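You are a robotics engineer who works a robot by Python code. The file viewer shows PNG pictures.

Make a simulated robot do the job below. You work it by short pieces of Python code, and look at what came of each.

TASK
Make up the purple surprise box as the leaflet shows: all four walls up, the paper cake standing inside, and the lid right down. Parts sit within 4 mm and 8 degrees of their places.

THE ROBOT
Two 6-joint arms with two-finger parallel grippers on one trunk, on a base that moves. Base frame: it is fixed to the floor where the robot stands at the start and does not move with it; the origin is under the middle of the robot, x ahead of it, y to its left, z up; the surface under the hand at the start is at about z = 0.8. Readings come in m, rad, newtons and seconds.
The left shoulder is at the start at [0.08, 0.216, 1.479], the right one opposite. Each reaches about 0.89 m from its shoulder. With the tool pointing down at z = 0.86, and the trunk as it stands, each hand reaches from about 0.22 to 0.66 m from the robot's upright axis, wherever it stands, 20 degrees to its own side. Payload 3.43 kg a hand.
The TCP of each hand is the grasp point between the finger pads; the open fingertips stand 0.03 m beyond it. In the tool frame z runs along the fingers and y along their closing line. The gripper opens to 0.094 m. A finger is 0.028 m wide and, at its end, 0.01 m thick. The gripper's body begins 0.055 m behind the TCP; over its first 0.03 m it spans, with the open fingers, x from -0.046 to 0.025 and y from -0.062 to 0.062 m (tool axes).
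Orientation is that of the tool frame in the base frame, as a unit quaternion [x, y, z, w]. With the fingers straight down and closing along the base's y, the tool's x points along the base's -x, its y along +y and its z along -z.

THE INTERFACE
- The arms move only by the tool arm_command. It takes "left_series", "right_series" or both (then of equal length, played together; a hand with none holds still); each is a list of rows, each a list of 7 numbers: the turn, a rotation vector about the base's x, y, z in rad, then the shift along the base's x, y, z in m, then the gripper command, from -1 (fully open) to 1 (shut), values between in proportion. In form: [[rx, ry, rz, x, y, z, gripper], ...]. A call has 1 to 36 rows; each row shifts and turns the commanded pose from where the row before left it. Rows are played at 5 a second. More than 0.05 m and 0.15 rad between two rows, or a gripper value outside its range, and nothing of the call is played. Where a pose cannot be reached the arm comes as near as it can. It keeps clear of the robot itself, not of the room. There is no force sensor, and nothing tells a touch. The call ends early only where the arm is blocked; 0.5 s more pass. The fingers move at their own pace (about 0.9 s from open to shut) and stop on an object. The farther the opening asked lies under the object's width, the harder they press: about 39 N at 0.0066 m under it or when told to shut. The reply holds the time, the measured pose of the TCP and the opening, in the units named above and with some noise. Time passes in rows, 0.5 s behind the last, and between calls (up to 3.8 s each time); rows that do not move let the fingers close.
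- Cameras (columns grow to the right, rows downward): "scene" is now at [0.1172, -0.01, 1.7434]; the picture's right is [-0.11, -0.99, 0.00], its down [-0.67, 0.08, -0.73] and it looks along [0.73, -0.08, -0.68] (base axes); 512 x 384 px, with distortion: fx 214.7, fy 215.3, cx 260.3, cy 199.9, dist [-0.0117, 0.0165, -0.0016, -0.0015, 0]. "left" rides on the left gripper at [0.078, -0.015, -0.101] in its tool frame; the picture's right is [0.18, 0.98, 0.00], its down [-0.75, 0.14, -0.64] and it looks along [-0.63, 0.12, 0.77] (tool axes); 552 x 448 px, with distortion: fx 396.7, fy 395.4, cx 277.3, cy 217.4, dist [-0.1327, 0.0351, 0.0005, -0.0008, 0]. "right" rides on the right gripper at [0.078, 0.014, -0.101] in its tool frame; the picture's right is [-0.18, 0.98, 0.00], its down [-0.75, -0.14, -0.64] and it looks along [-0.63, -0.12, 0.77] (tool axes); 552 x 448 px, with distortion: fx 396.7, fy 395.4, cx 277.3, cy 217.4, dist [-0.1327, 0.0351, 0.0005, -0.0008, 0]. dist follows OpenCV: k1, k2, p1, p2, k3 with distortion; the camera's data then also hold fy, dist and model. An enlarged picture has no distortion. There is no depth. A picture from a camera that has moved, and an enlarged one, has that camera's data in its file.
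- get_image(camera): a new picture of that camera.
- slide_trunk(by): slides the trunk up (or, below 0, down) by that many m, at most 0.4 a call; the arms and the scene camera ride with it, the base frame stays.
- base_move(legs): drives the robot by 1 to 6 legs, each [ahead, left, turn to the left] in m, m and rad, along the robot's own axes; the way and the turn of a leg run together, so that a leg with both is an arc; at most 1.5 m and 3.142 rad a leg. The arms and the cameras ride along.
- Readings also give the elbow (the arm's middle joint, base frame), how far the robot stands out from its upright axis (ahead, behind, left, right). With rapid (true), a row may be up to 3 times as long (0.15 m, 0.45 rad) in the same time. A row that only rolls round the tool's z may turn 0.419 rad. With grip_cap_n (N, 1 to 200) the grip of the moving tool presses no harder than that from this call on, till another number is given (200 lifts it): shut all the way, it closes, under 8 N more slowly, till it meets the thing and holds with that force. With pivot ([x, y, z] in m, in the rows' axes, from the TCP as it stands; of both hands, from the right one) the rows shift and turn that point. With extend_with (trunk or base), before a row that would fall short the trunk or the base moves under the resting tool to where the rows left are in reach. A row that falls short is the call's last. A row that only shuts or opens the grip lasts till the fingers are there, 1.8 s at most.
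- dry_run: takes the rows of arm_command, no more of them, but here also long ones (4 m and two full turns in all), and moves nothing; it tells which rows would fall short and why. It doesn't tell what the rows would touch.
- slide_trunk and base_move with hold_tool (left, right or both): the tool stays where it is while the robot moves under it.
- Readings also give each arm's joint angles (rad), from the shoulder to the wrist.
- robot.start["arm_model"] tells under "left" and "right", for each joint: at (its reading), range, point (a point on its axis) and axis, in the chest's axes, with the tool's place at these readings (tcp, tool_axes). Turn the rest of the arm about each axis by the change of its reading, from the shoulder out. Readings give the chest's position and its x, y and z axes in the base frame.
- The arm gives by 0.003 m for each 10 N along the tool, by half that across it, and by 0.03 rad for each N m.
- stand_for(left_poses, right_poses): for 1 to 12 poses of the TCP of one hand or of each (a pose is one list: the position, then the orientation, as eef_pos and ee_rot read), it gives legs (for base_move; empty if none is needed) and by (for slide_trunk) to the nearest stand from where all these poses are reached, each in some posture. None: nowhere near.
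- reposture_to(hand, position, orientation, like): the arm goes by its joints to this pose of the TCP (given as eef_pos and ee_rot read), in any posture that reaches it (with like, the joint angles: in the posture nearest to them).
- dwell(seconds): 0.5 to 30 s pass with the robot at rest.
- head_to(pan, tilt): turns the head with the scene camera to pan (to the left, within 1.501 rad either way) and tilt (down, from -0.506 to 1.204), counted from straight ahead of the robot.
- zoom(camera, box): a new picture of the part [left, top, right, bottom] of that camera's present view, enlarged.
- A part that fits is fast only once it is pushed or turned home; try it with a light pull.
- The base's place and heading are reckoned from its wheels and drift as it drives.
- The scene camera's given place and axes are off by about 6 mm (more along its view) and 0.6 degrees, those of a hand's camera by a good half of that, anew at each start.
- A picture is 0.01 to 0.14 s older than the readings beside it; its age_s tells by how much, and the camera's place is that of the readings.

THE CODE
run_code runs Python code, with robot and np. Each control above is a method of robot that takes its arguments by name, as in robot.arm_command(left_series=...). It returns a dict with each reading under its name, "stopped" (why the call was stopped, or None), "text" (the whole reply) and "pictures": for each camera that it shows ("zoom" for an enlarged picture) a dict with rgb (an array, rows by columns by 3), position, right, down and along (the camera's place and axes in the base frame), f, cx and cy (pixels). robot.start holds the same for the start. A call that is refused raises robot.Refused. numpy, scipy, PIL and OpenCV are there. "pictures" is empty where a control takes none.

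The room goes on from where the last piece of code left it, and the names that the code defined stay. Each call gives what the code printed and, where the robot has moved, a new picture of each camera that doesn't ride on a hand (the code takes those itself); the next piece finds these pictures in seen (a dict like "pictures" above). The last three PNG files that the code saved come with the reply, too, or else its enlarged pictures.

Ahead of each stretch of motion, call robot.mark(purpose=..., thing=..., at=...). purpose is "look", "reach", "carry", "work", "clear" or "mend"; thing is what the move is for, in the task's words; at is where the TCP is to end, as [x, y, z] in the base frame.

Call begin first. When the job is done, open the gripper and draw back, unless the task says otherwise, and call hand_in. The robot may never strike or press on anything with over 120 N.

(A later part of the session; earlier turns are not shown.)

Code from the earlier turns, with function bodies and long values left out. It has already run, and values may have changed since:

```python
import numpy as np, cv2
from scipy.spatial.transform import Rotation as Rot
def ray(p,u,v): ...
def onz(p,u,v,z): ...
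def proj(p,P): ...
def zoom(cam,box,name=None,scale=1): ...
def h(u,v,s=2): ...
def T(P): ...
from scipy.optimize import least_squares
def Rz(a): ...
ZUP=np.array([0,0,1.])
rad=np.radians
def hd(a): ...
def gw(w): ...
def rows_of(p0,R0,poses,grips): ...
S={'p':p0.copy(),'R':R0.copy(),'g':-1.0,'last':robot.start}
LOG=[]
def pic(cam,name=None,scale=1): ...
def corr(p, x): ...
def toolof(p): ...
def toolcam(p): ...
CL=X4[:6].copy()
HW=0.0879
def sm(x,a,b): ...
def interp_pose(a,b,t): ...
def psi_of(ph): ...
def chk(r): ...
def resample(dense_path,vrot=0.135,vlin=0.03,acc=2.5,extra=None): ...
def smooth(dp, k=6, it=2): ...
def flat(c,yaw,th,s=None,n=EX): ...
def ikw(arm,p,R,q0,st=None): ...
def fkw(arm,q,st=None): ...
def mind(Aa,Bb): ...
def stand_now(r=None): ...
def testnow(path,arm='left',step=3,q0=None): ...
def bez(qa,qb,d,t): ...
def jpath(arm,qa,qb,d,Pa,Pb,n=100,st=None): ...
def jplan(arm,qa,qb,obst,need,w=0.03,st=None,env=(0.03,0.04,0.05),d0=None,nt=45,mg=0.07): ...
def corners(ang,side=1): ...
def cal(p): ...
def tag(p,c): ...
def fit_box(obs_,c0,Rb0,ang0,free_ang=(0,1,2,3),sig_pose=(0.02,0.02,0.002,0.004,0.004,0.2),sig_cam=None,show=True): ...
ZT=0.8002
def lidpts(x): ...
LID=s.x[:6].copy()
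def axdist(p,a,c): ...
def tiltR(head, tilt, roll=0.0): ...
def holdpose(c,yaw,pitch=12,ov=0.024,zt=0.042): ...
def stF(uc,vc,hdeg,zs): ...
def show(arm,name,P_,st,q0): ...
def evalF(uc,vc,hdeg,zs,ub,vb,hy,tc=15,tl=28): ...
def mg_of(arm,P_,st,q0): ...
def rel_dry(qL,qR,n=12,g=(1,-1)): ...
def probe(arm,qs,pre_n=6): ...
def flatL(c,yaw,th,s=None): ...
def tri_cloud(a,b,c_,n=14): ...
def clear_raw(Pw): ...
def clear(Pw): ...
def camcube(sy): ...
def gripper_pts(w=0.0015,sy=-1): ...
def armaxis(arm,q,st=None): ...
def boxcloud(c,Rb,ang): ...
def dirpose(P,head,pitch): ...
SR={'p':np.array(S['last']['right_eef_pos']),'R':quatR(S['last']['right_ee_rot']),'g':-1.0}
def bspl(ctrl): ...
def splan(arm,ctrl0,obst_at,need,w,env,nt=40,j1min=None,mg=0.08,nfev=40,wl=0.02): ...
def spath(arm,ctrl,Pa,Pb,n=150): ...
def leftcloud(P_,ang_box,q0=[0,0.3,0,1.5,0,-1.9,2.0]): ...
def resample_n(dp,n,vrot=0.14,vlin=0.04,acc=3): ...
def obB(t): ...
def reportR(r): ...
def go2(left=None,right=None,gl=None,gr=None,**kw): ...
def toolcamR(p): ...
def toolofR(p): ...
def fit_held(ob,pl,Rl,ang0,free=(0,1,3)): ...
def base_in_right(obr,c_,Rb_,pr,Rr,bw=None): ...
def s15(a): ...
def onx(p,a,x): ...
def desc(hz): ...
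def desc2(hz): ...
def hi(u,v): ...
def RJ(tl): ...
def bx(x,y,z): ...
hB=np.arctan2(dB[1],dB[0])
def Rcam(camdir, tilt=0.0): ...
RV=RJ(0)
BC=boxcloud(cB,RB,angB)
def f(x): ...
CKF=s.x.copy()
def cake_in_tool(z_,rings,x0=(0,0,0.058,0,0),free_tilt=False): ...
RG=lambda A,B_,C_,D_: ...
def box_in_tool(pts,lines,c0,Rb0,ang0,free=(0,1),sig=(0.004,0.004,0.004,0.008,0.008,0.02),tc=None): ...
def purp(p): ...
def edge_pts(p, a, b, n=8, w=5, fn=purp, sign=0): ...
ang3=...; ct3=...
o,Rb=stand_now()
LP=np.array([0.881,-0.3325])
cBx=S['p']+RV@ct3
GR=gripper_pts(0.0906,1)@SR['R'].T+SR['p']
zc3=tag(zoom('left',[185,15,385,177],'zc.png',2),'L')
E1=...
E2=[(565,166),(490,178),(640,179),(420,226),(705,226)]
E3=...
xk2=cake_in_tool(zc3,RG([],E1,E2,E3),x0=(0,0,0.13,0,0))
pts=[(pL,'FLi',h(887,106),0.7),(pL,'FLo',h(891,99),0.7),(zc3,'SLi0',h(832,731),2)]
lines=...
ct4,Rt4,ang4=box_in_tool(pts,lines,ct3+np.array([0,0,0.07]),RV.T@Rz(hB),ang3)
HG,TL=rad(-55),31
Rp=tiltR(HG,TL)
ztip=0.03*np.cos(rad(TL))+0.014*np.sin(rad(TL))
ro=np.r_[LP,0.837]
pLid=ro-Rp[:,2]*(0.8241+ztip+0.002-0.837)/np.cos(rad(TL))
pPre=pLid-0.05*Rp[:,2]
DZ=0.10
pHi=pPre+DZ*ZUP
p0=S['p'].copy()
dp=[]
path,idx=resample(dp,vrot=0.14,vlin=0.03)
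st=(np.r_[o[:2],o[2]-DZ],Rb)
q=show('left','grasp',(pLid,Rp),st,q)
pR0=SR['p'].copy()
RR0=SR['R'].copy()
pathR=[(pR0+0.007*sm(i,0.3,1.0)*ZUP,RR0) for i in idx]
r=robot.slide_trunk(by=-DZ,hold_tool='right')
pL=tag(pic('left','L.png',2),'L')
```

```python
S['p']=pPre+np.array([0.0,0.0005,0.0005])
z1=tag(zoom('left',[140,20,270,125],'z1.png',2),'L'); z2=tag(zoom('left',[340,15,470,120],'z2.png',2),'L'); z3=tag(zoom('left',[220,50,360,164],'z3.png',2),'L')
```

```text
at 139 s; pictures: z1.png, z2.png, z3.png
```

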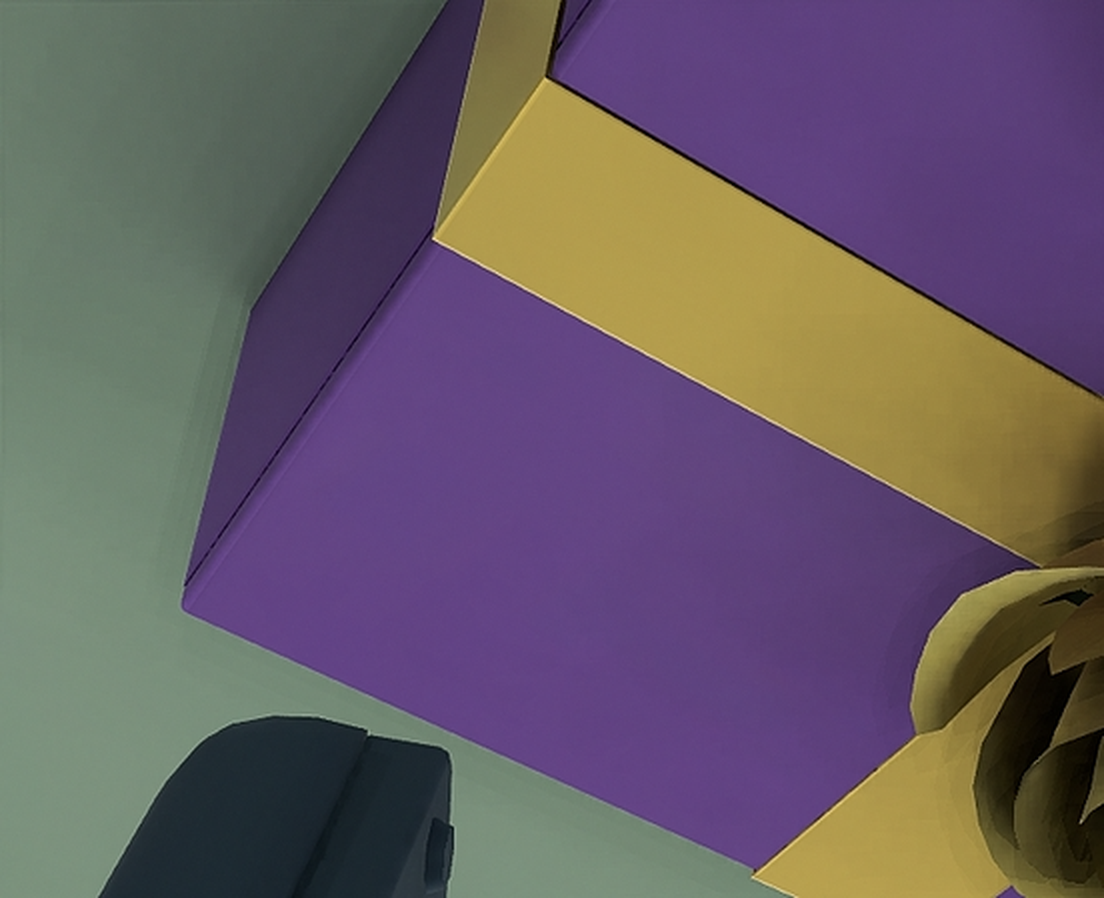

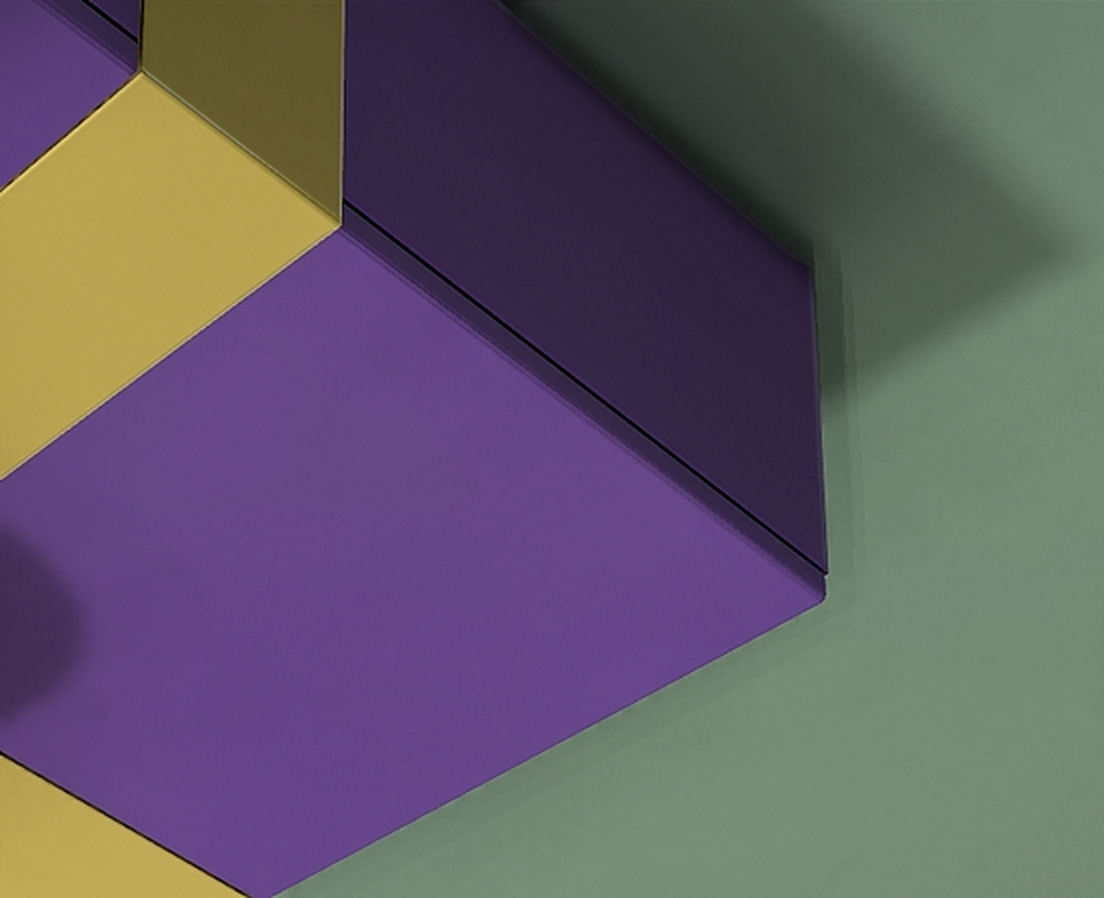

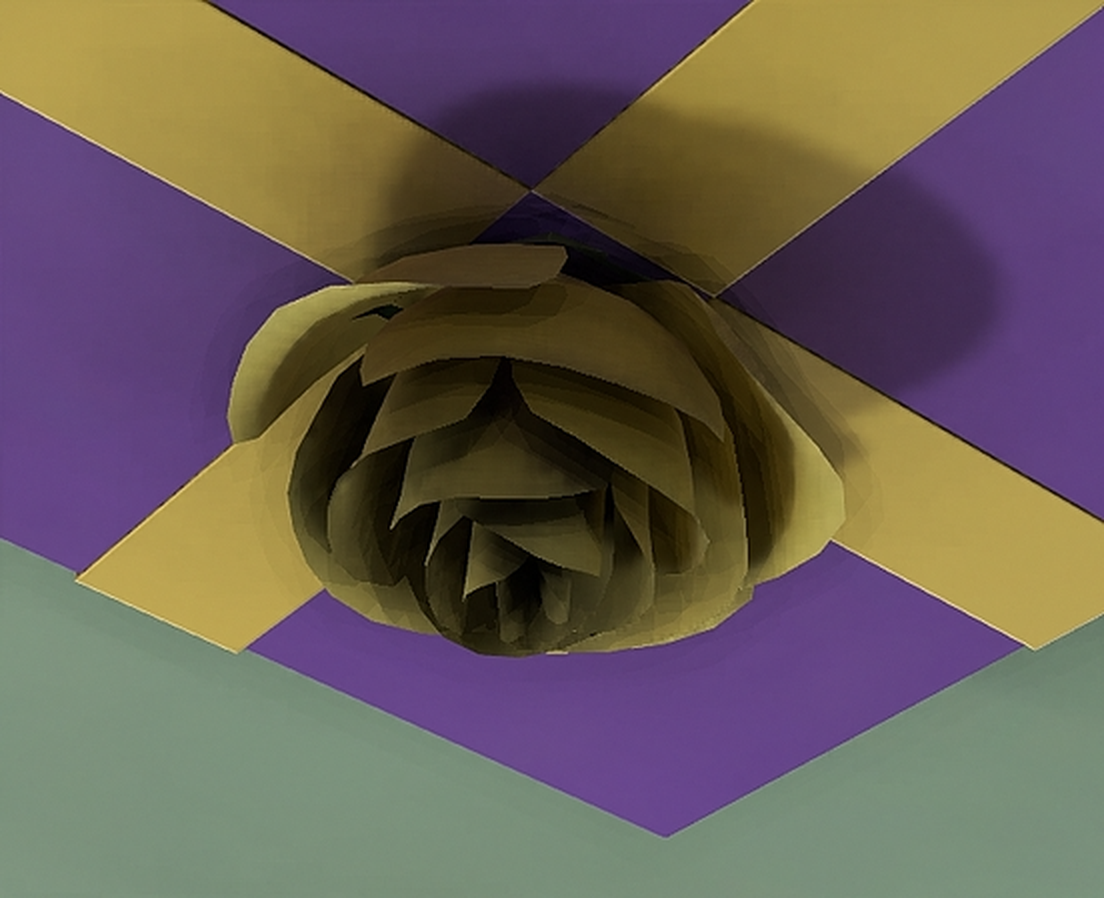

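```python
def lidmodel(a,hh,b,e):
    D={}
    for k,(sx,sy) in {'A':(-1,1),'B':(1,1),'C':(1,-1),'D':(-1,-1)}.items():
        D[k+'t']=np.array([sx*a,sy*a,0.]); D[k+'b']=np.array([sx*a,sy*a,-hh])
    for s1,s2 in ('DA','AB','BC','CD'):
        m=(D[s1+'t']+D[s2+'t'])/2; n_=m/np.linalg.norm(m); t=(D[s2+'t']-D[s1+'t'])/(2*a)
        D[s1+s2]=m+e*n_-b*t+e*ZUP; D[s2+s1]=m+e*n_+b*t+e*ZUP     # ribbon corner on side s1-s2, first letter = nearer corner
    return D
def lid_in_tool(pts,c0,R0,dims=(0.0483,0.0234,0.006,0.0003),sd_dims=(0.0003,0.0005,0.002,0.0002),sig=(0.01,0.01,0.01,0.004,0.004,0.1),lines=()):
    def un(x): return c0+x[:3],R0@Rot.from_rotvec(x[3:6]).as_matrix(),lidmodel(*x[6:])
    def f(x):
        c,R_,M=un(x); r=[]
        for p,k,a,sg in pts: r+=list((proj(corr(toolcam(p),CL),c+R_@M[k])-np.array(a))/sg)
        for p,(k1,k2),a,sg in lines:
            A_,B_=c+R_@M[k1],c+R_@M[k2]; o_,d_=ray(corr(toolcam(p),CL),*a); n_=np.cross(A_-o_,B_-o_); r.append(p['f']*(n_@d_)/np.linalg.norm(n_)/np.linalg.norm(d_)/sg)
        return np.r_[r,x[:6]/np.array(sig),(x[6:]-np.array(dims))/np.array(sd_dims)]
    s=least_squares(f,np.r_[np.zeros(6),dims],x_scale=0.001); c,R_,M=un(s.x)
    print('top centre',c,'sd',np.sqrt(np.diag(np.linalg.inv(s.jac.T@s.jac))),'\nturn',np.degrees(s.x[3:6]).round(2),'dims',s.x[6:],'res',s.fun[:-10].round(1)); return c,R_,s.x[6:]
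pts=[(z1,'Dt',h(181,607),1.2),(z1,'Db',h(251,310),1.2),(z2,'Bt',h(826,600),1.2),(z2,'Bb',h(812,268),1.5),(z3,'Ct',h(667,838),1.2),(z1,'DA',h(433,238),1.2),(z1,'AD',h(546,77),1.2),(z2,'AB',h(141,72),1.2),(z2,'BA',h(341,227),1.2),(z3,'DC',h(76,580),1.2),(z3,'CD',h(238,654),1.2),(z3,'CB',h(1035,650),1.2)]
pl,Rl=toolof(z1)
cl,Rlid,dims=lid_in_tool(pts,Rp.T@(np.r_[LP,0.8241]-S['p']),Rp.T@Rz(LID[2]),sig=(0.01,0.01,0.01,0.01,0.01,0.1))
for nm,(p_,R_) in (('cmd',(S['p'],Rp)),('pic',(pl,Rl))):
    RW=R_@Rlid; print(nm,p_+R_@cl,'yaw %.2f'%np.degrees(np.arctan2(RW[1,0],RW[0,0])),'tilt',np.degrees(RW[2,:2]).round(2))
# rose outline: distance of the rays from the lid's axis
c3=corr(toolcam(z3),CL)
for a in ((228,400),(288,490),(330,580),(748,540),(845,500),(520,657),(515,600),(520,245)):
    o_,d_=ray(c3,*h(*a)); o_=Rlid.T@(o_-cl); d_=Rlid.T@d_; t=-(o_[:2]@d_[:2])/(d_[:2]@d_[:2]); X=o_+t*d_; print(a,'r %.4f z %.4f'%(np.linalg.norm(X[:2]),X[2]))
```

```text
top centre [0.0052 0.0027 0.087 ] sd [0.0004 0.0001 0.0011 0.0015 0.0015 0.0012 0.0003 0.0002 0.0001 0.0001] 
turn [0.2  0.04 0.85] dims [0.0482 0.0237 0.007  0.0004] res [-0.3  1.1  1.  -0.2  0.5  0.3 -0.6  0.7 -0.4 -0.1 -0.2  0.3 -0.2 -0.3
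  0.1 -0.   0.2 -0.6 -0.4 -0.3 -0.2 -0.7  0.1 -0.3]
cmd [ 0.884  -0.3316  0.8252] yaw 8.38 tilt [-0.03  0.2 ]
pic [ 0.8843 -0.3309  0.8243] yaw 8.10 tilt [0.02 0.27]
(228, 400) r 0.0187 z 0.0117
(288, 490) r 0.0144 z 0.0168
(330, 580) r 0.0113 z 0.0222
(748, 540) r 0.0129 z 0.0166
(845, 500) r 0.0185 z 0.0139
(520, 657) r 0.0003 z 0.0255
(515, 600) r 0.0004 z 0.0217
(520, 245) r 0.0024 z -0.0034
at 139 s; pictures: none, as the robot has not moved
```

```python
LC=S['p']+Rp@cl; dH=hd(HG)
corner=LC+0.0026*ZUP-0.006*dH
pLid=corner-Rp@np.array([0.014,0,0.03]); p0=S['p'].copy(); print(pLid,Rp.T@(pLid-p0))
ts=[0.12,0.35,0.62,0.84,0.96,1.0]
dv=Rp.T@(pLid-p0)
path=[(p0+Rp@np.array([min(1,1.6*t)*dv[0],min(1,1.6*t)*dv[1],t*dv[2]]),Rp) for t in ts]
gr_=[gw(w) for w in (0.065,0.062,0.058,0.054,0.05,0.048)]
d=robot.dry_run(left_series=rows_of(S['p'],S['R'],path,gr_))['text']; print(d); assert 'every row' in d
robot.mark(purpose='reach',thing='lid',at=pLid.tolist())
r=go2(left=path+[path[-1]],gl=gr_+[1.0],grip_cap_n=12)
pL=tag(pic('left','L.png',2),'L')
```

```text
[ 0.8786 -0.3238  0.8607] [-0.005   0.0027  0.0517]
every row is in reach
t 142.3 stopped None p [ 0.8787 -0.3251  0.8588] dp mm [ 0.1 -1.3 -1.9] dR deg [ 0.27  0.12 -0.08] w 0.0335 q [-12.  48.   0.  30.  -6. -47.  10.] chest [0.3278, 0.2168, 1.3542]
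R: p [ 0.6958 -0.0469  0.8489] dp mm [-0.5 -1.1 -0.3] dR deg [0.02 0.15 0.12] w 0.0906 q [-55.  -6.   0.  84. -89. -29. -85.]
at 142 s; pictures: scene, L.png
```

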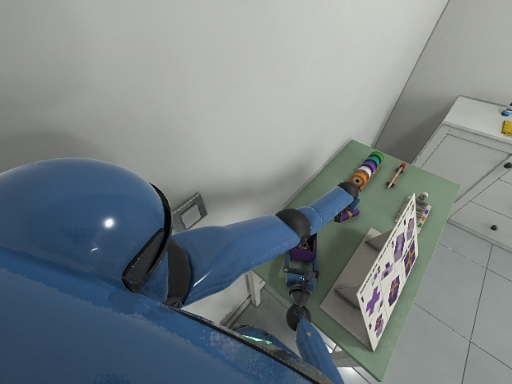

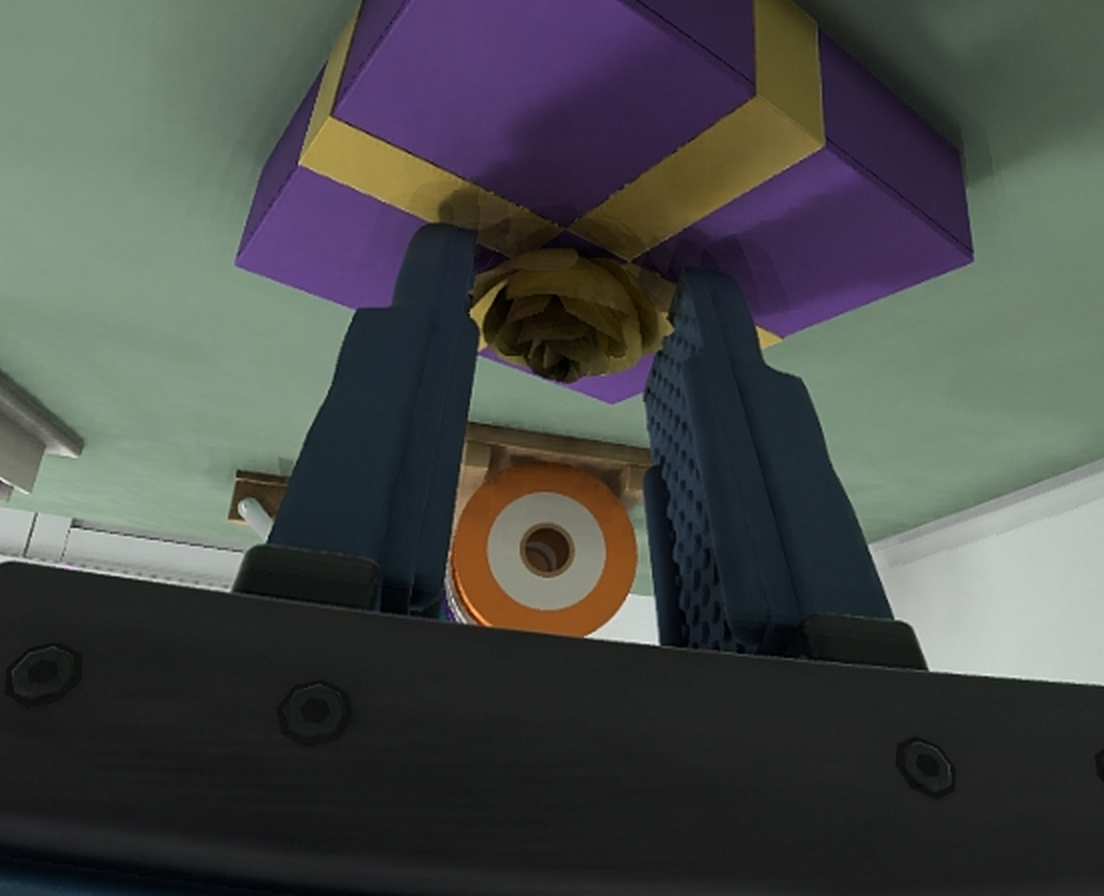

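```python
def lidobs(p,D): return [(p,k,h(*a),0.6) for k,a in D.items()]
cl1,Rl1,_=lid_in_tool(lidobs(pL,{'Dt':(235,264),'Bt':(974,261),'Bb':(961,151),'Ct':(613,405),'DA':(298,163),'AD':(333,116),'AB':(756,97),'BA':(824,147),'BC':(785,339)}),cl-dv,Rlid,dims=dims,sd_dims=(0.00005,0.0001,0.0001,0.0001),sig=(0.004,0.004,0.004,0.03,0.03,0.05))
print('expected',cl-dv)
RW=Rp@Rl1; print(S['p']+Rp@cl1,'yaw %.2f'%np.degrees(np.arctan2(RW[1,0],RW[0,0])),'tilt',np.degrees(RW[2,:2]).round(2))
def tool_for_lid(c,RL,cl_=None,Rl_=None):
    cl_=cl1 if cl_ is None else cl_; Rl_=Rl1 if Rl_ is None else Rl_
    R=RL@Rl_.T; return c-R@cl_,R
yT=hB-np.pi; print('target yaw',np.degrees(yT))
ZTOP=ZT+0.00075+HW
c0=S['p']+Rp@cl1; y0=np.arctan2(RW[1,0],RW[0,0])
cE=np.r_[cBx[:2],ZTOP+0.0237+0.009]
way=[c0,np.r_[c0[:2]+0.25*(cE-c0)[:2]*0.3,0.945],np.r_[cE[:2],0.945],cE]
dpL=[way[0]+(way[1]-way[0])*t for t in np.linspace(0,1,25)]+[way[1]+(way[2]-way[1])*t for t in np.linspace(0,1,60)[1:]]+[way[2]+(way[3]-way[2])*t for t in np.linspace(0,1,7)[1:]]
n=len(dpL); RE=Rz(yT)
dp=[tool_for_lid(c,interp_pose((c,RW),(c,RE),sm(i/(n-1),0.12,0.88))[1]) for i,c in enumerate(dpL)]
path,idx=resample(smooth(dp,8,2),vrot=0.1,vlin=0.028); print(len(path))
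LM=lidmodel(*dims); LCL=np.vstack([np.linspace(LM[a+'b'],LM[b+'b'],20) for a,b in ('AB','BC','CD','DA')])
BC=boxcloud(np.r_[cBx[:2],ZT+0.00075+0.003],Rz(hB),ang3)
for p,R in path: Lw=(LCL@Rl1.T+cl1)@R.T+p; G=gripper_pts(0.034)@R.T+p; print(T(p).round(3),'lid z %.3f lid-box %.3f grip-box %.3f grip-R %.3f'%(Lw[:,2].min(),mind(Lw,BC),mind(G,BC),mind(G,GR)),clear(G),clear(Lw))
testnow(path+[(path[-1][0]-0.032*ZUP,path[-1][1])],step=3)
print(robot.dry_run(left_series=rows_of(S['p'],S['R'],path,1.0))['text'])
```

```text
top centre [ 0.0086 -0.0003  0.0353] sd [0.0001 0.0001 0.0003 0.0026 0.0024 0.002  0.     0.0001 0.0001 0.0001] 
turn [-0.11  0.05  0.02] dims [0.0482 0.0236 0.007  0.0003] res [ 0.6  0.7  0.3  1.4 -1.1  0.   0.1 -1.1  1.2  0.2 -1.6 -0.4  0.2 -0.7
  0.6 -0.3 -0.2  0.1]
expected [0.0102 0.     0.0353]
[ 0.8845 -0.3328  0.826 ] yaw 8.40 tilt [-0.08  0.09]
target yaw -25.685268572544164
18
[-0.207 -0.462  0.866] lid z 0.808 lid-box 0.168 grip-box 0.065 grip-R 0.131 [0.033 0.153 0.104] [0.007 0.151 0.074]
[-0.207 -0.459  0.882] lid z 0.824 lid-box 0.165 grip-box 0.068 grip-R 0.137 [0.049 0.153 0.108] [0.024 0.151 0.076]
[-0.206 -0.454  0.91 ] lid z 0.851 lid-box 0.160 grip-box 0.080 grip-R 0.149 [0.076 0.152 0.117] [0.051 0.15  0.087]
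[-0.205 -0.447  0.936] lid z 0.878 lid-box 0.153 grip-box 0.097 grip-R 0.164 [0.103 0.152 0.114] [0.077 0.149 0.104]
[-0.204 -0.436  0.959] lid z 0.901 lid-box 0.141 grip-box 0.113 grip-R 0.178 [0.126 0.148 0.117] [0.101 0.147 0.122]
[-0.202 -0.418  0.973] lid z 0.915 lid-box 0.123 grip-box 0.120 grip-R 0.183 [0.14  0.142 0.12 ] [0.115 0.145 0.121]
[-0.199 -0.396  0.979] lid z 0.920 lid-box 0.102 grip-box 0.119 grip-R 0.180 [0.145 0.135 0.123] [0.12  0.142 0.114]
[-0.196 -0.375  0.98 ] lid z 0.921 lid-box 0.080 grip-box 0.118 grip-R 0.166 [0.147 0.128 0.127] [0.121 0.139 0.112]
[-0.193 -0.353  0.98 ] lid z 0.921 lid-box 0.059 grip-box 0.116 grip-R 0.153 [0.147 0.121 0.131] [0.121 0.136 0.116]
[-0.19  -0.331  0.98 ] lid z 0.921 lid-box 0.041 grip-box 0.101 grip-R 0.141 [0.147 0.115 0.135] [0.121 0.134 0.125]
[-0.188 -0.309  0.98 ] lid z 0.921 lid-box 0.031 grip-box 0.083 grip-R 0.133 [0.147 0.109 0.14 ] [0.121 0.132 0.139]
[-0.185 -0.287  0.98 ] lid z 0.921 lid-box 0.030 grip-box 0.067 grip-R 0.129 [0.147 0.1   0.144] [0.121 0.13  0.145]
[-0.182 -0.263  0.98 ] lid z 0.921 lid-box 0.030 grip-box 0.057 grip-R 0.121 [0.147 0.092 0.149] [0.121 0.128 0.147]
[-0.179 -0.238  0.98 ] lid z 0.921 lid-box 0.029 grip-box 0.055 grip-R 0.110 [0.146 0.086 0.153] [0.121 0.126 0.149]
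[-0.176 -0.212  0.978] lid z 0.920 lid-box 0.028 grip-box 0.054 grip-R 0.099 [0.145 0.08  0.157] [0.12  0.124 0.145]
[-0.173 -0.185  0.972] lid z 0.913 lid-box 0.022 grip-box 0.048 grip-R 0.081 [0.139 0.076 0.161] [0.113 0.121 0.135]
[-0.172 -0.174  0.962] lid z 0.903 lid-box 0.012 grip-box 0.040 grip-R 0.070 [0.129 0.075 0.164] [0.103 0.12  0.13 ]
[-0.172 -0.174  0.956] lid z 0.898 lid-box 0.007 grip-box 0.035 grip-R 0.067 [0.123 0.075 0.165] [0.098 0.12  0.129]
1         [-12.  44.  42.  -5. -55.   9.] err 0.0000 mg 40 elb [-0.18 -0.04  1.12] wr [-0.21 -0.35  1.06]
4         [-11.  38.  67.  -2. -74.   4.] err 0.0000 mg 41 elb [-0.17 -0.02  1.09] wr [-0.2  -0.33  1.14]
7         [ -9.  28.  87.   4. -85.  -7.] err 0.0000 mg 30 elb [-0.16  0.03  1.05] wr [-0.18 -0.27  1.16]
10        [ -6.  19. 102.  11. -91. -18.] err 0.0000 mg 24 elb [-0.15  0.08  1.02] wr [-0.15 -0.21  1.16]
13        [ -3.  10. 115.  17. -98. -27.] err 0.0000 mg 17 elb [-0.14  0.14  1.  ] wr [-0.13 -0.15  1.16]
16        [ -0.  -0. 124.  19. -98. -31.] err 0.0000 mg 17 elb [-0.15  0.2   0.99] wr [-0.12 -0.08  1.14]
end       [ -0.  -3. 119.  19. -91. -34.] err 0.0000 mg 24 elb [-0.15  0.21  0.99] wr [-0.12 -0.08  1.1 ]
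every row is in reach
at 142 s; pictures: scene
```

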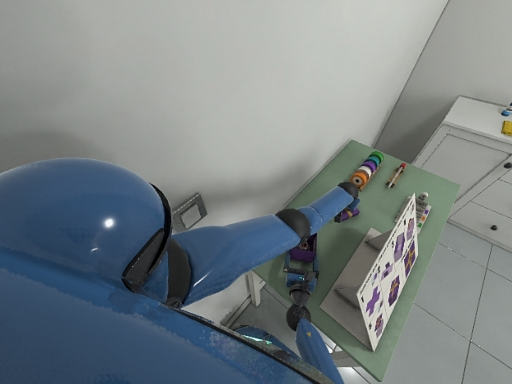

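```python
zs=tag(zoom('scene',[275,225,340,274],'zs.png',2),'S'); print(zs['rgb'].shape,zs['f'])
z3=tag(zoom('right',[60,20,160,100],'z3.png'),'R')
```

```text
(384, 512, 3) 1675.5
at 142 s; pictures: zs.png, z3.png
```

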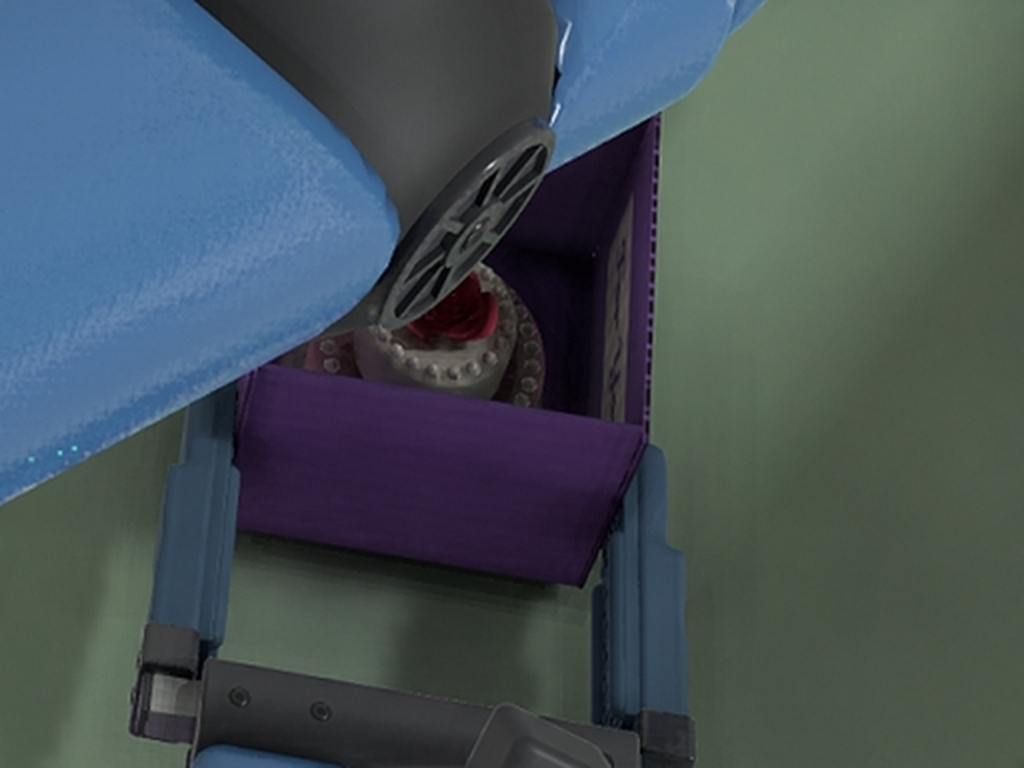

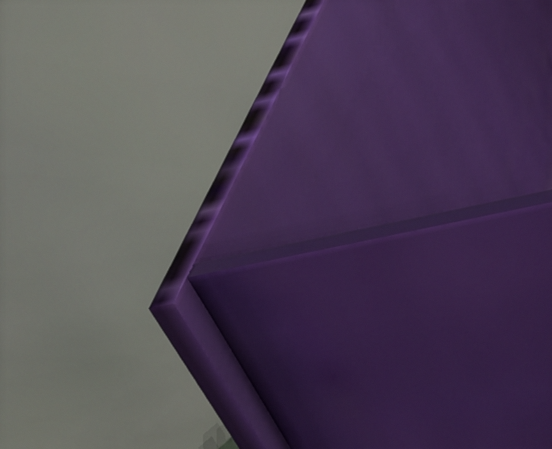

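```python
cs=cal(zs); P=corners(ang3)
ob={'FLo':(648,433),'FLo0':(582,587),'FJi0':(597,255),'LSo':(253,365),'FJo':(662,113)}
def f(x):
    c=cBx+np.array([0,0,0.008])+x[:3]; R_=Rz(hB+x[3]); r=[]
    for k,a in ob.items(): r+=list((proj(cs,c+R_@P[k])-h(*a))/1.0)
    return np.r_[r,x[2]/0.004,x[3]/0.01]
s=least_squares(f,np.zeros(4),x_scale=0.001); print(s.x,s.fun.round(1)); cS=cBx+np.array([0,0,0.008])+s.x[:3]
def g(x):
    r=[]
    for Cs,rr,zz in (([(398,352),(411,366),(432,373),(453,373),(473,368),(490,359),(503,343),(510,326)],CKF[5],CKF[8]),([(329,347),(333,367),(532,346),(534,365),(530,385),(522,401)],CKF[3],CKF[6])):
        r+=[np.linalg.norm(onz(cs,*h(*a),cS[2]+0.00075+zz)[:2]-x)-rr for a in Cs]
    return np.array(r)
s2=least_squares(g,cS[:2],x_scale=0.001); print('cake off centre (to Love, to For You)',(Rz(hB).T@np.r_[s2.x-cS[:2],0])[:2],s2.fun.round(4))
```

```text
[ 0.0022  0.0008 -0.0124 -0.0138] [ 0.   3.1 -1.   1.5 -2.6  4.8  3.  -1.8  0.3 -7.7 -3.1 -1.4]
cake off centre (to Love, to For You) [0.0002 0.0012] [-0.0003  0.0007  0.0004 -0.0001 -0.0003 -0.0001 -0.      0.0005 -0.0005
 -0.0005 -0.0003 -0.0001 -0.0003 -0.0005]
at 142 s; pictures: none, as the robot has not moved
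```

```python
ob={'FLo':(648,433),'FLo0':(582,587),'FJi0':(597,255),'LSo':(253,365)}
s=least_squares(f,np.zeros(4),x_scale=0.001); print(s.x,s.fun.round(1)); cS=cBx+np.array([0,0,0.008])+s.x[:3]
s2=least_squares(g,cS[:2],x_scale=0.001); print('cake off centre (to Love, to For You)',(Rz(hB).T@np.r_[s2.x-cS[:2],0])[:2],s2.fun.round(4))
```

```text
[-0.0022  0.0053  0.0011 -0.0036] [ 1.8  1.   0.   0.8 -3.3  1.3  1.  -2.8  0.3 -0.4]
cake off centre (to Love, to For You) [0.001  0.0017] [-0.0003  0.0008  0.0005  0.     -0.0002 -0.     -0.      0.0004 -0.0011
 -0.001  -0.0006 -0.0004 -0.0005 -0.0007]
at 142 s; pictures: none, as the robot has not moved
```

```python
cE=np.r_[cBx[:2],ZTOP+0.0237+0.011]
way=[c0,np.r_[c0[:2]+0.075*(cE-c0)[:2],0.943],np.r_[cE[:2],0.943],cE]
dpL=[way[0]+(way[1]-way[0])*t for t in np.linspace(0,1,25)]+[way[1]+(way[2]-way[1])*t for t in np.linspace(0,1,60)[1:]]+[way[2]+(way[3]-way[2])*t for t in np.linspace(0,1,7)[1:]]
n=len(dpL)
dp=[tool_for_lid(c,interp_pose((c,RW),(c,RE),sm(i/(n-1),0.12,0.88))[1]) for i,c in enumerate(dpL)]
path,idx=resample(smooth(dp,8,2),vrot=0.1,vlin=0.026,acc=3.0)
pR0=SR['p'].copy()
pathR=[(pR0-0.0098*sm(i,0.0,0.6)*ZUP,RR0) for i in idx]
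robot.mark(purpose='carry',thing='lid',at=path[-1][0].tolist())
r=go2(left=path,right=pathR,gl=1.0)
pL=tag(pic('left','L.png',2),'L'); pR=tag(pic('right','R.png',2),'R'); zs=tag(zoom('scene',[265,215,355,283],'zs.png',2),'S')
```

```text
t 146.8 stopped None p [ 0.7495 -0.0617  0.9592] dp mm [-0.4  0.8  1. ] dR deg [-0.21 -0.11 -0.2 ] w 0.0335 q [ -0.  -1.   0. 123.  19. -97. -32.] chest [0.3274, 0.2172, 1.3542]
R: p [ 0.6967 -0.0472  0.8408] dp mm [ 0.4 -1.4  1.4] dR deg [-0.11  0.02  0.05] w 0.0906 q [-55.  -5.   0.  81. -92. -29. -81.]
at 147 s; pictures: scene, L.png, R.png, zs.png
```

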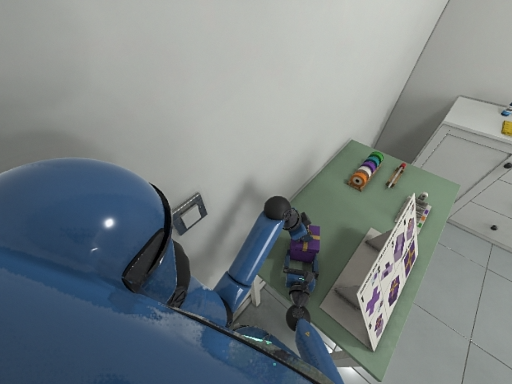

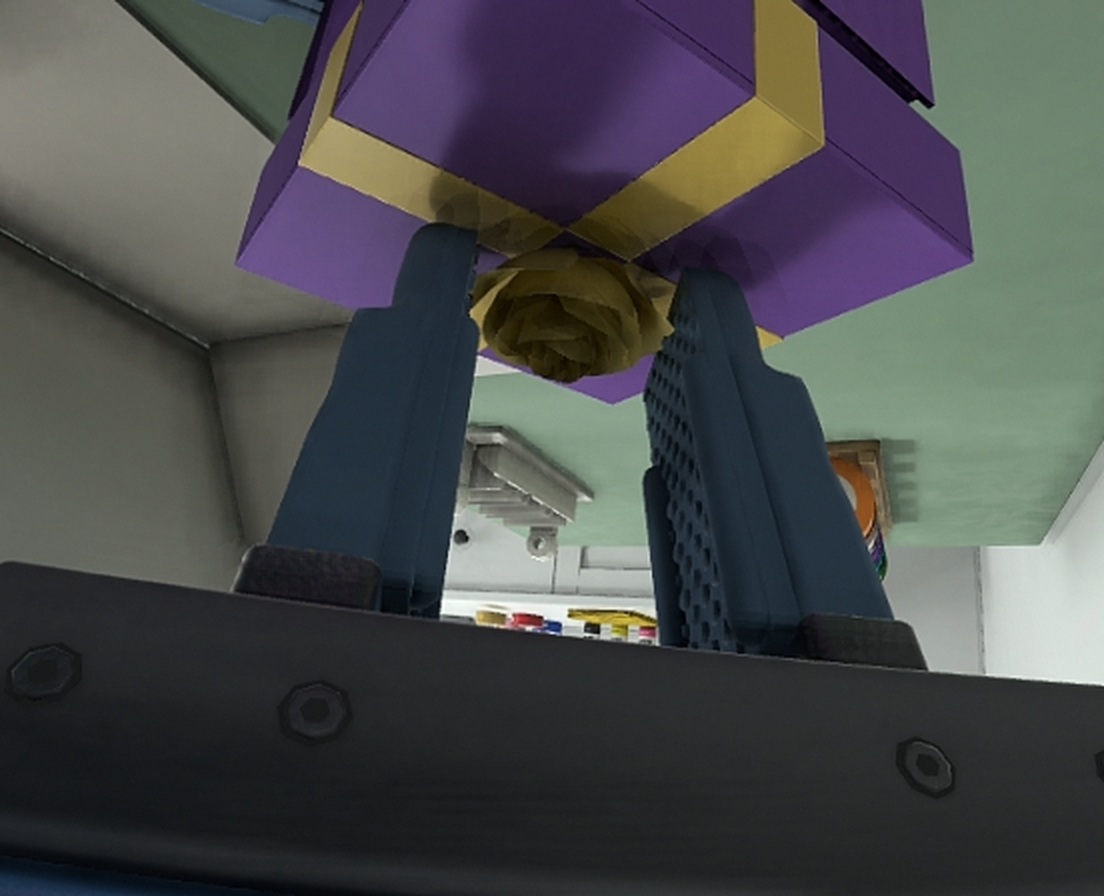

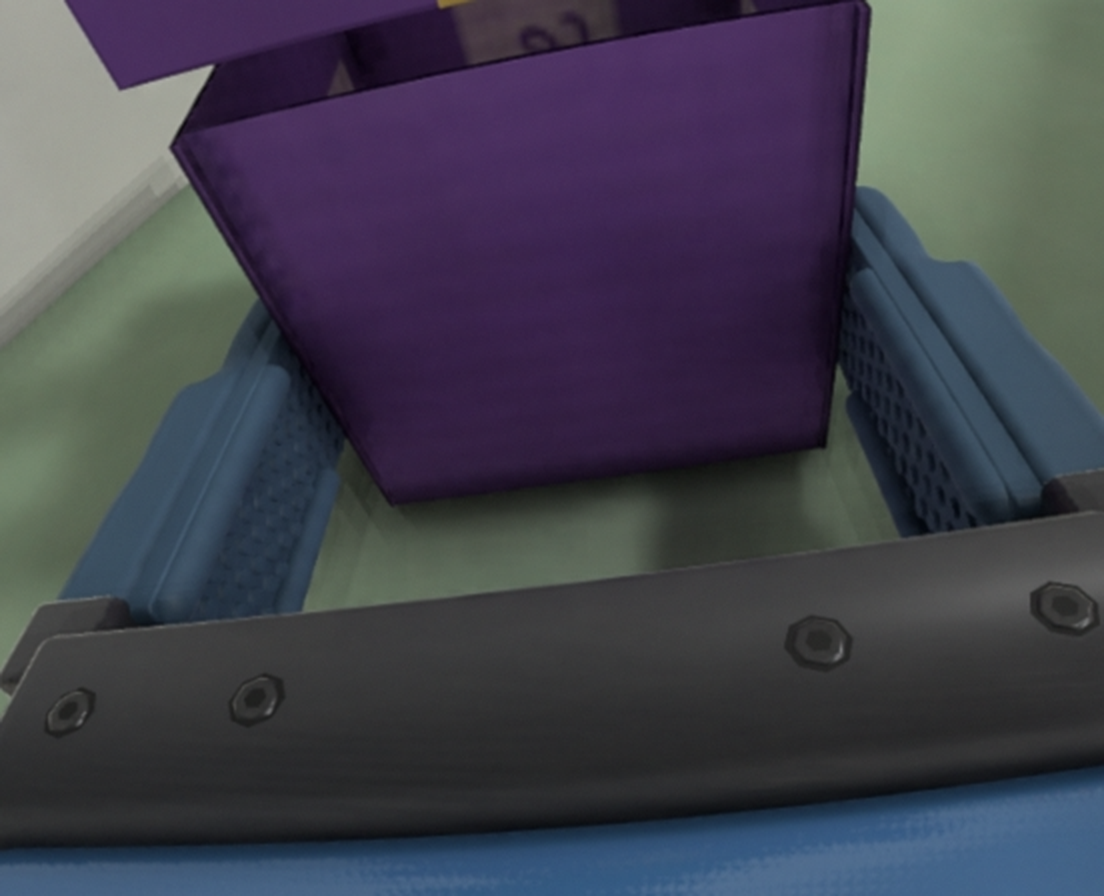

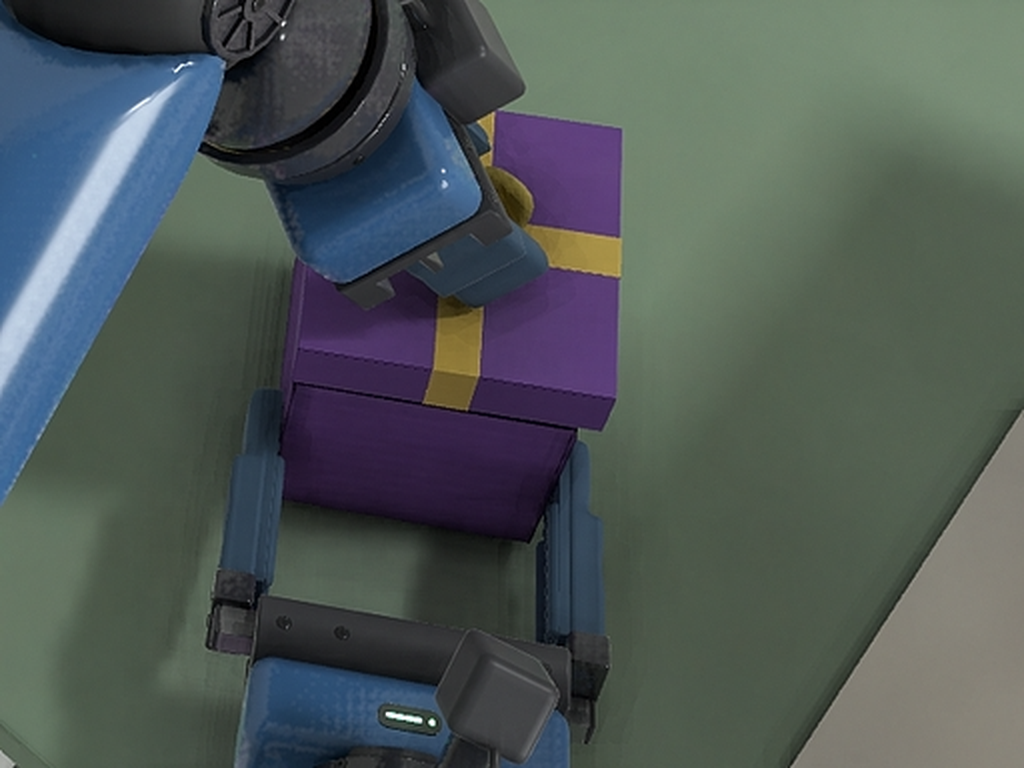

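```python
z1=tag(zoom('left',[385,0,505,97],'z1.png',2),'L'); z2=tag(zoom('left',[110,0,230,97],'z2.png',2),'L'); z3=tag(zoom('right',[25,0,165,114],'z3.png',2),'R')
```

```text
at 147 s; pictures: z1.png, z2.png, z3.png
```

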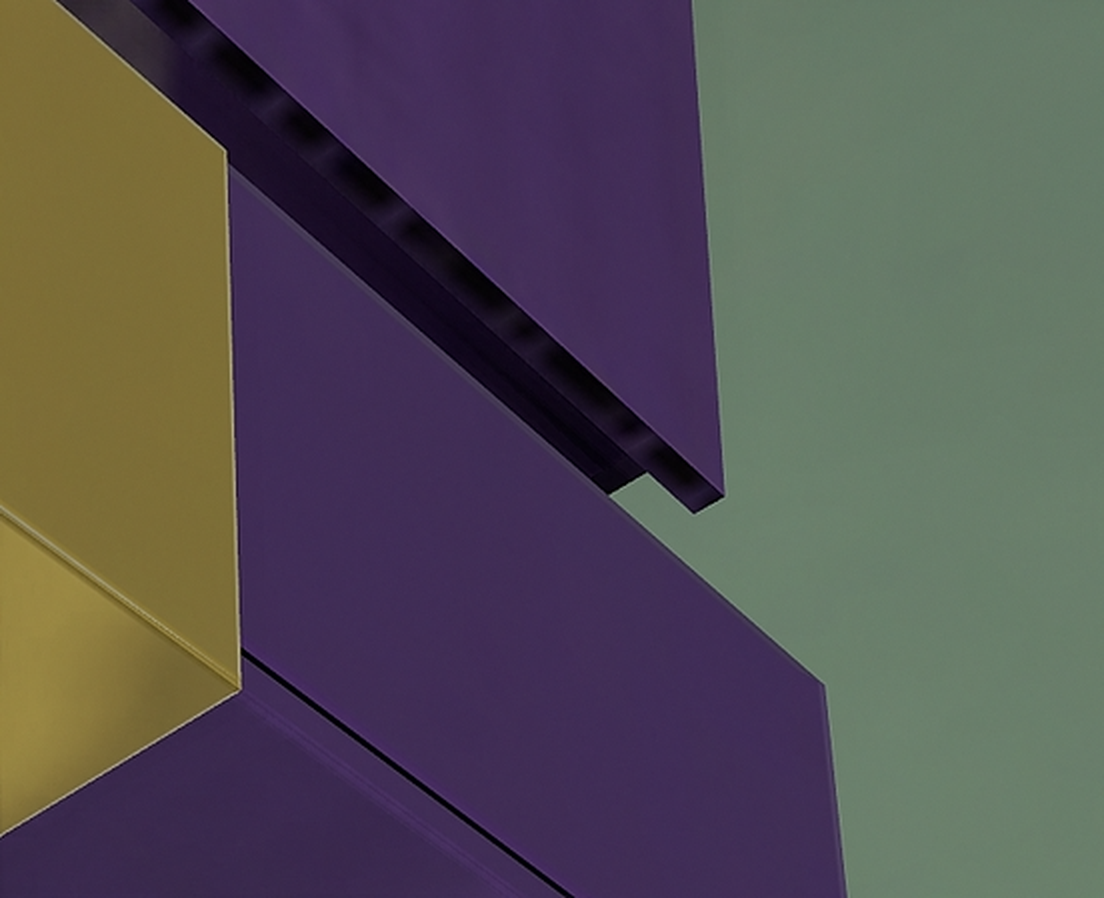

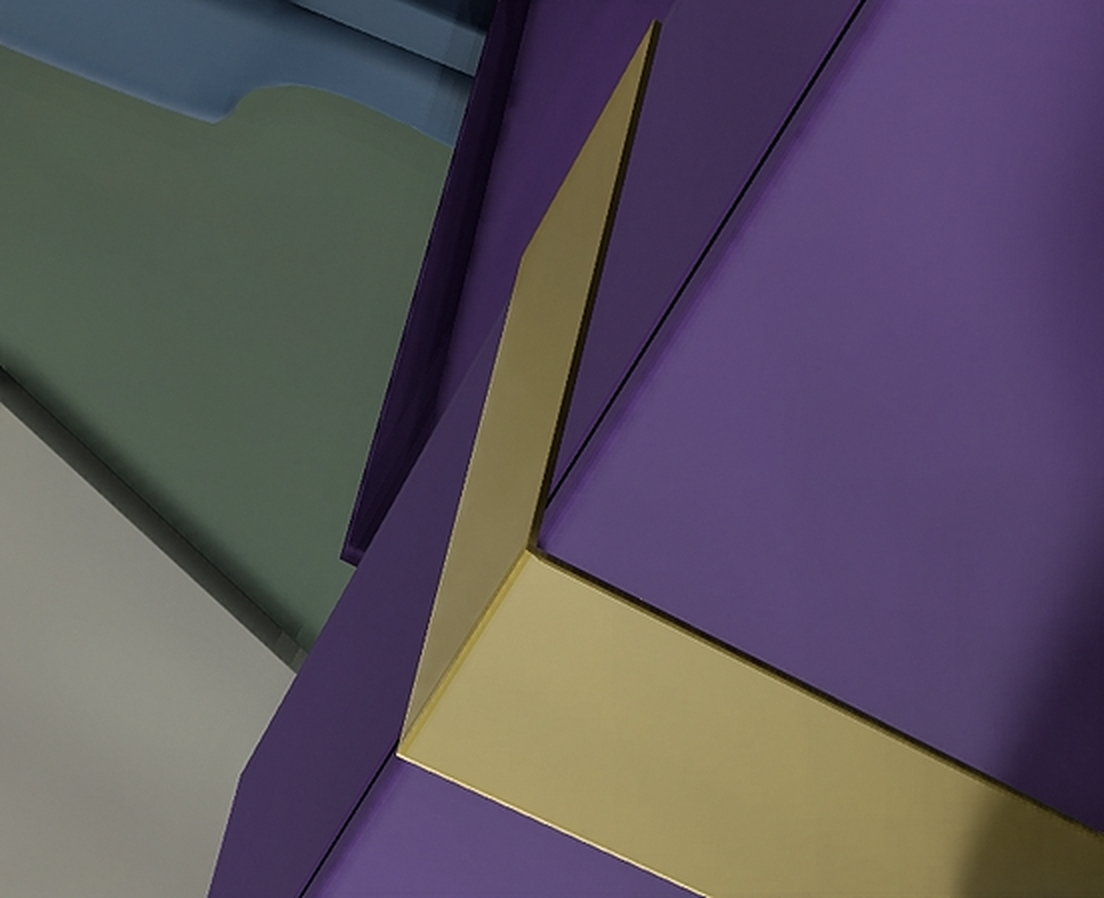

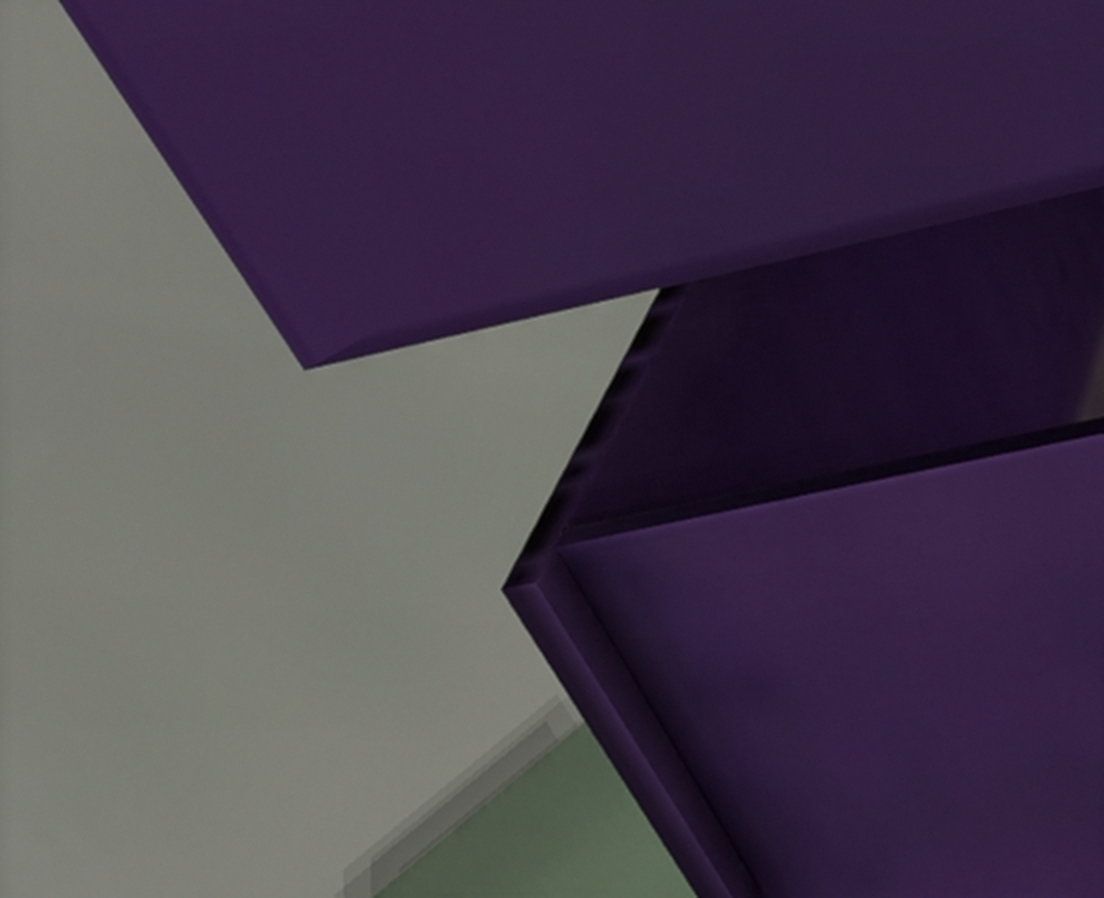

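```python
z4=tag(zoom('right',[190,0,450,211],'z4.png',2),'R'); z5=tag(zoom('scene',[280,230,330,268],'z5.png',2),'S'); z6=tag(zoom('right',[360,0,460,81],'z6.png',2),'R')
```

```text
at 147 s; pictures: z4.png, z5.png, z6.png
```

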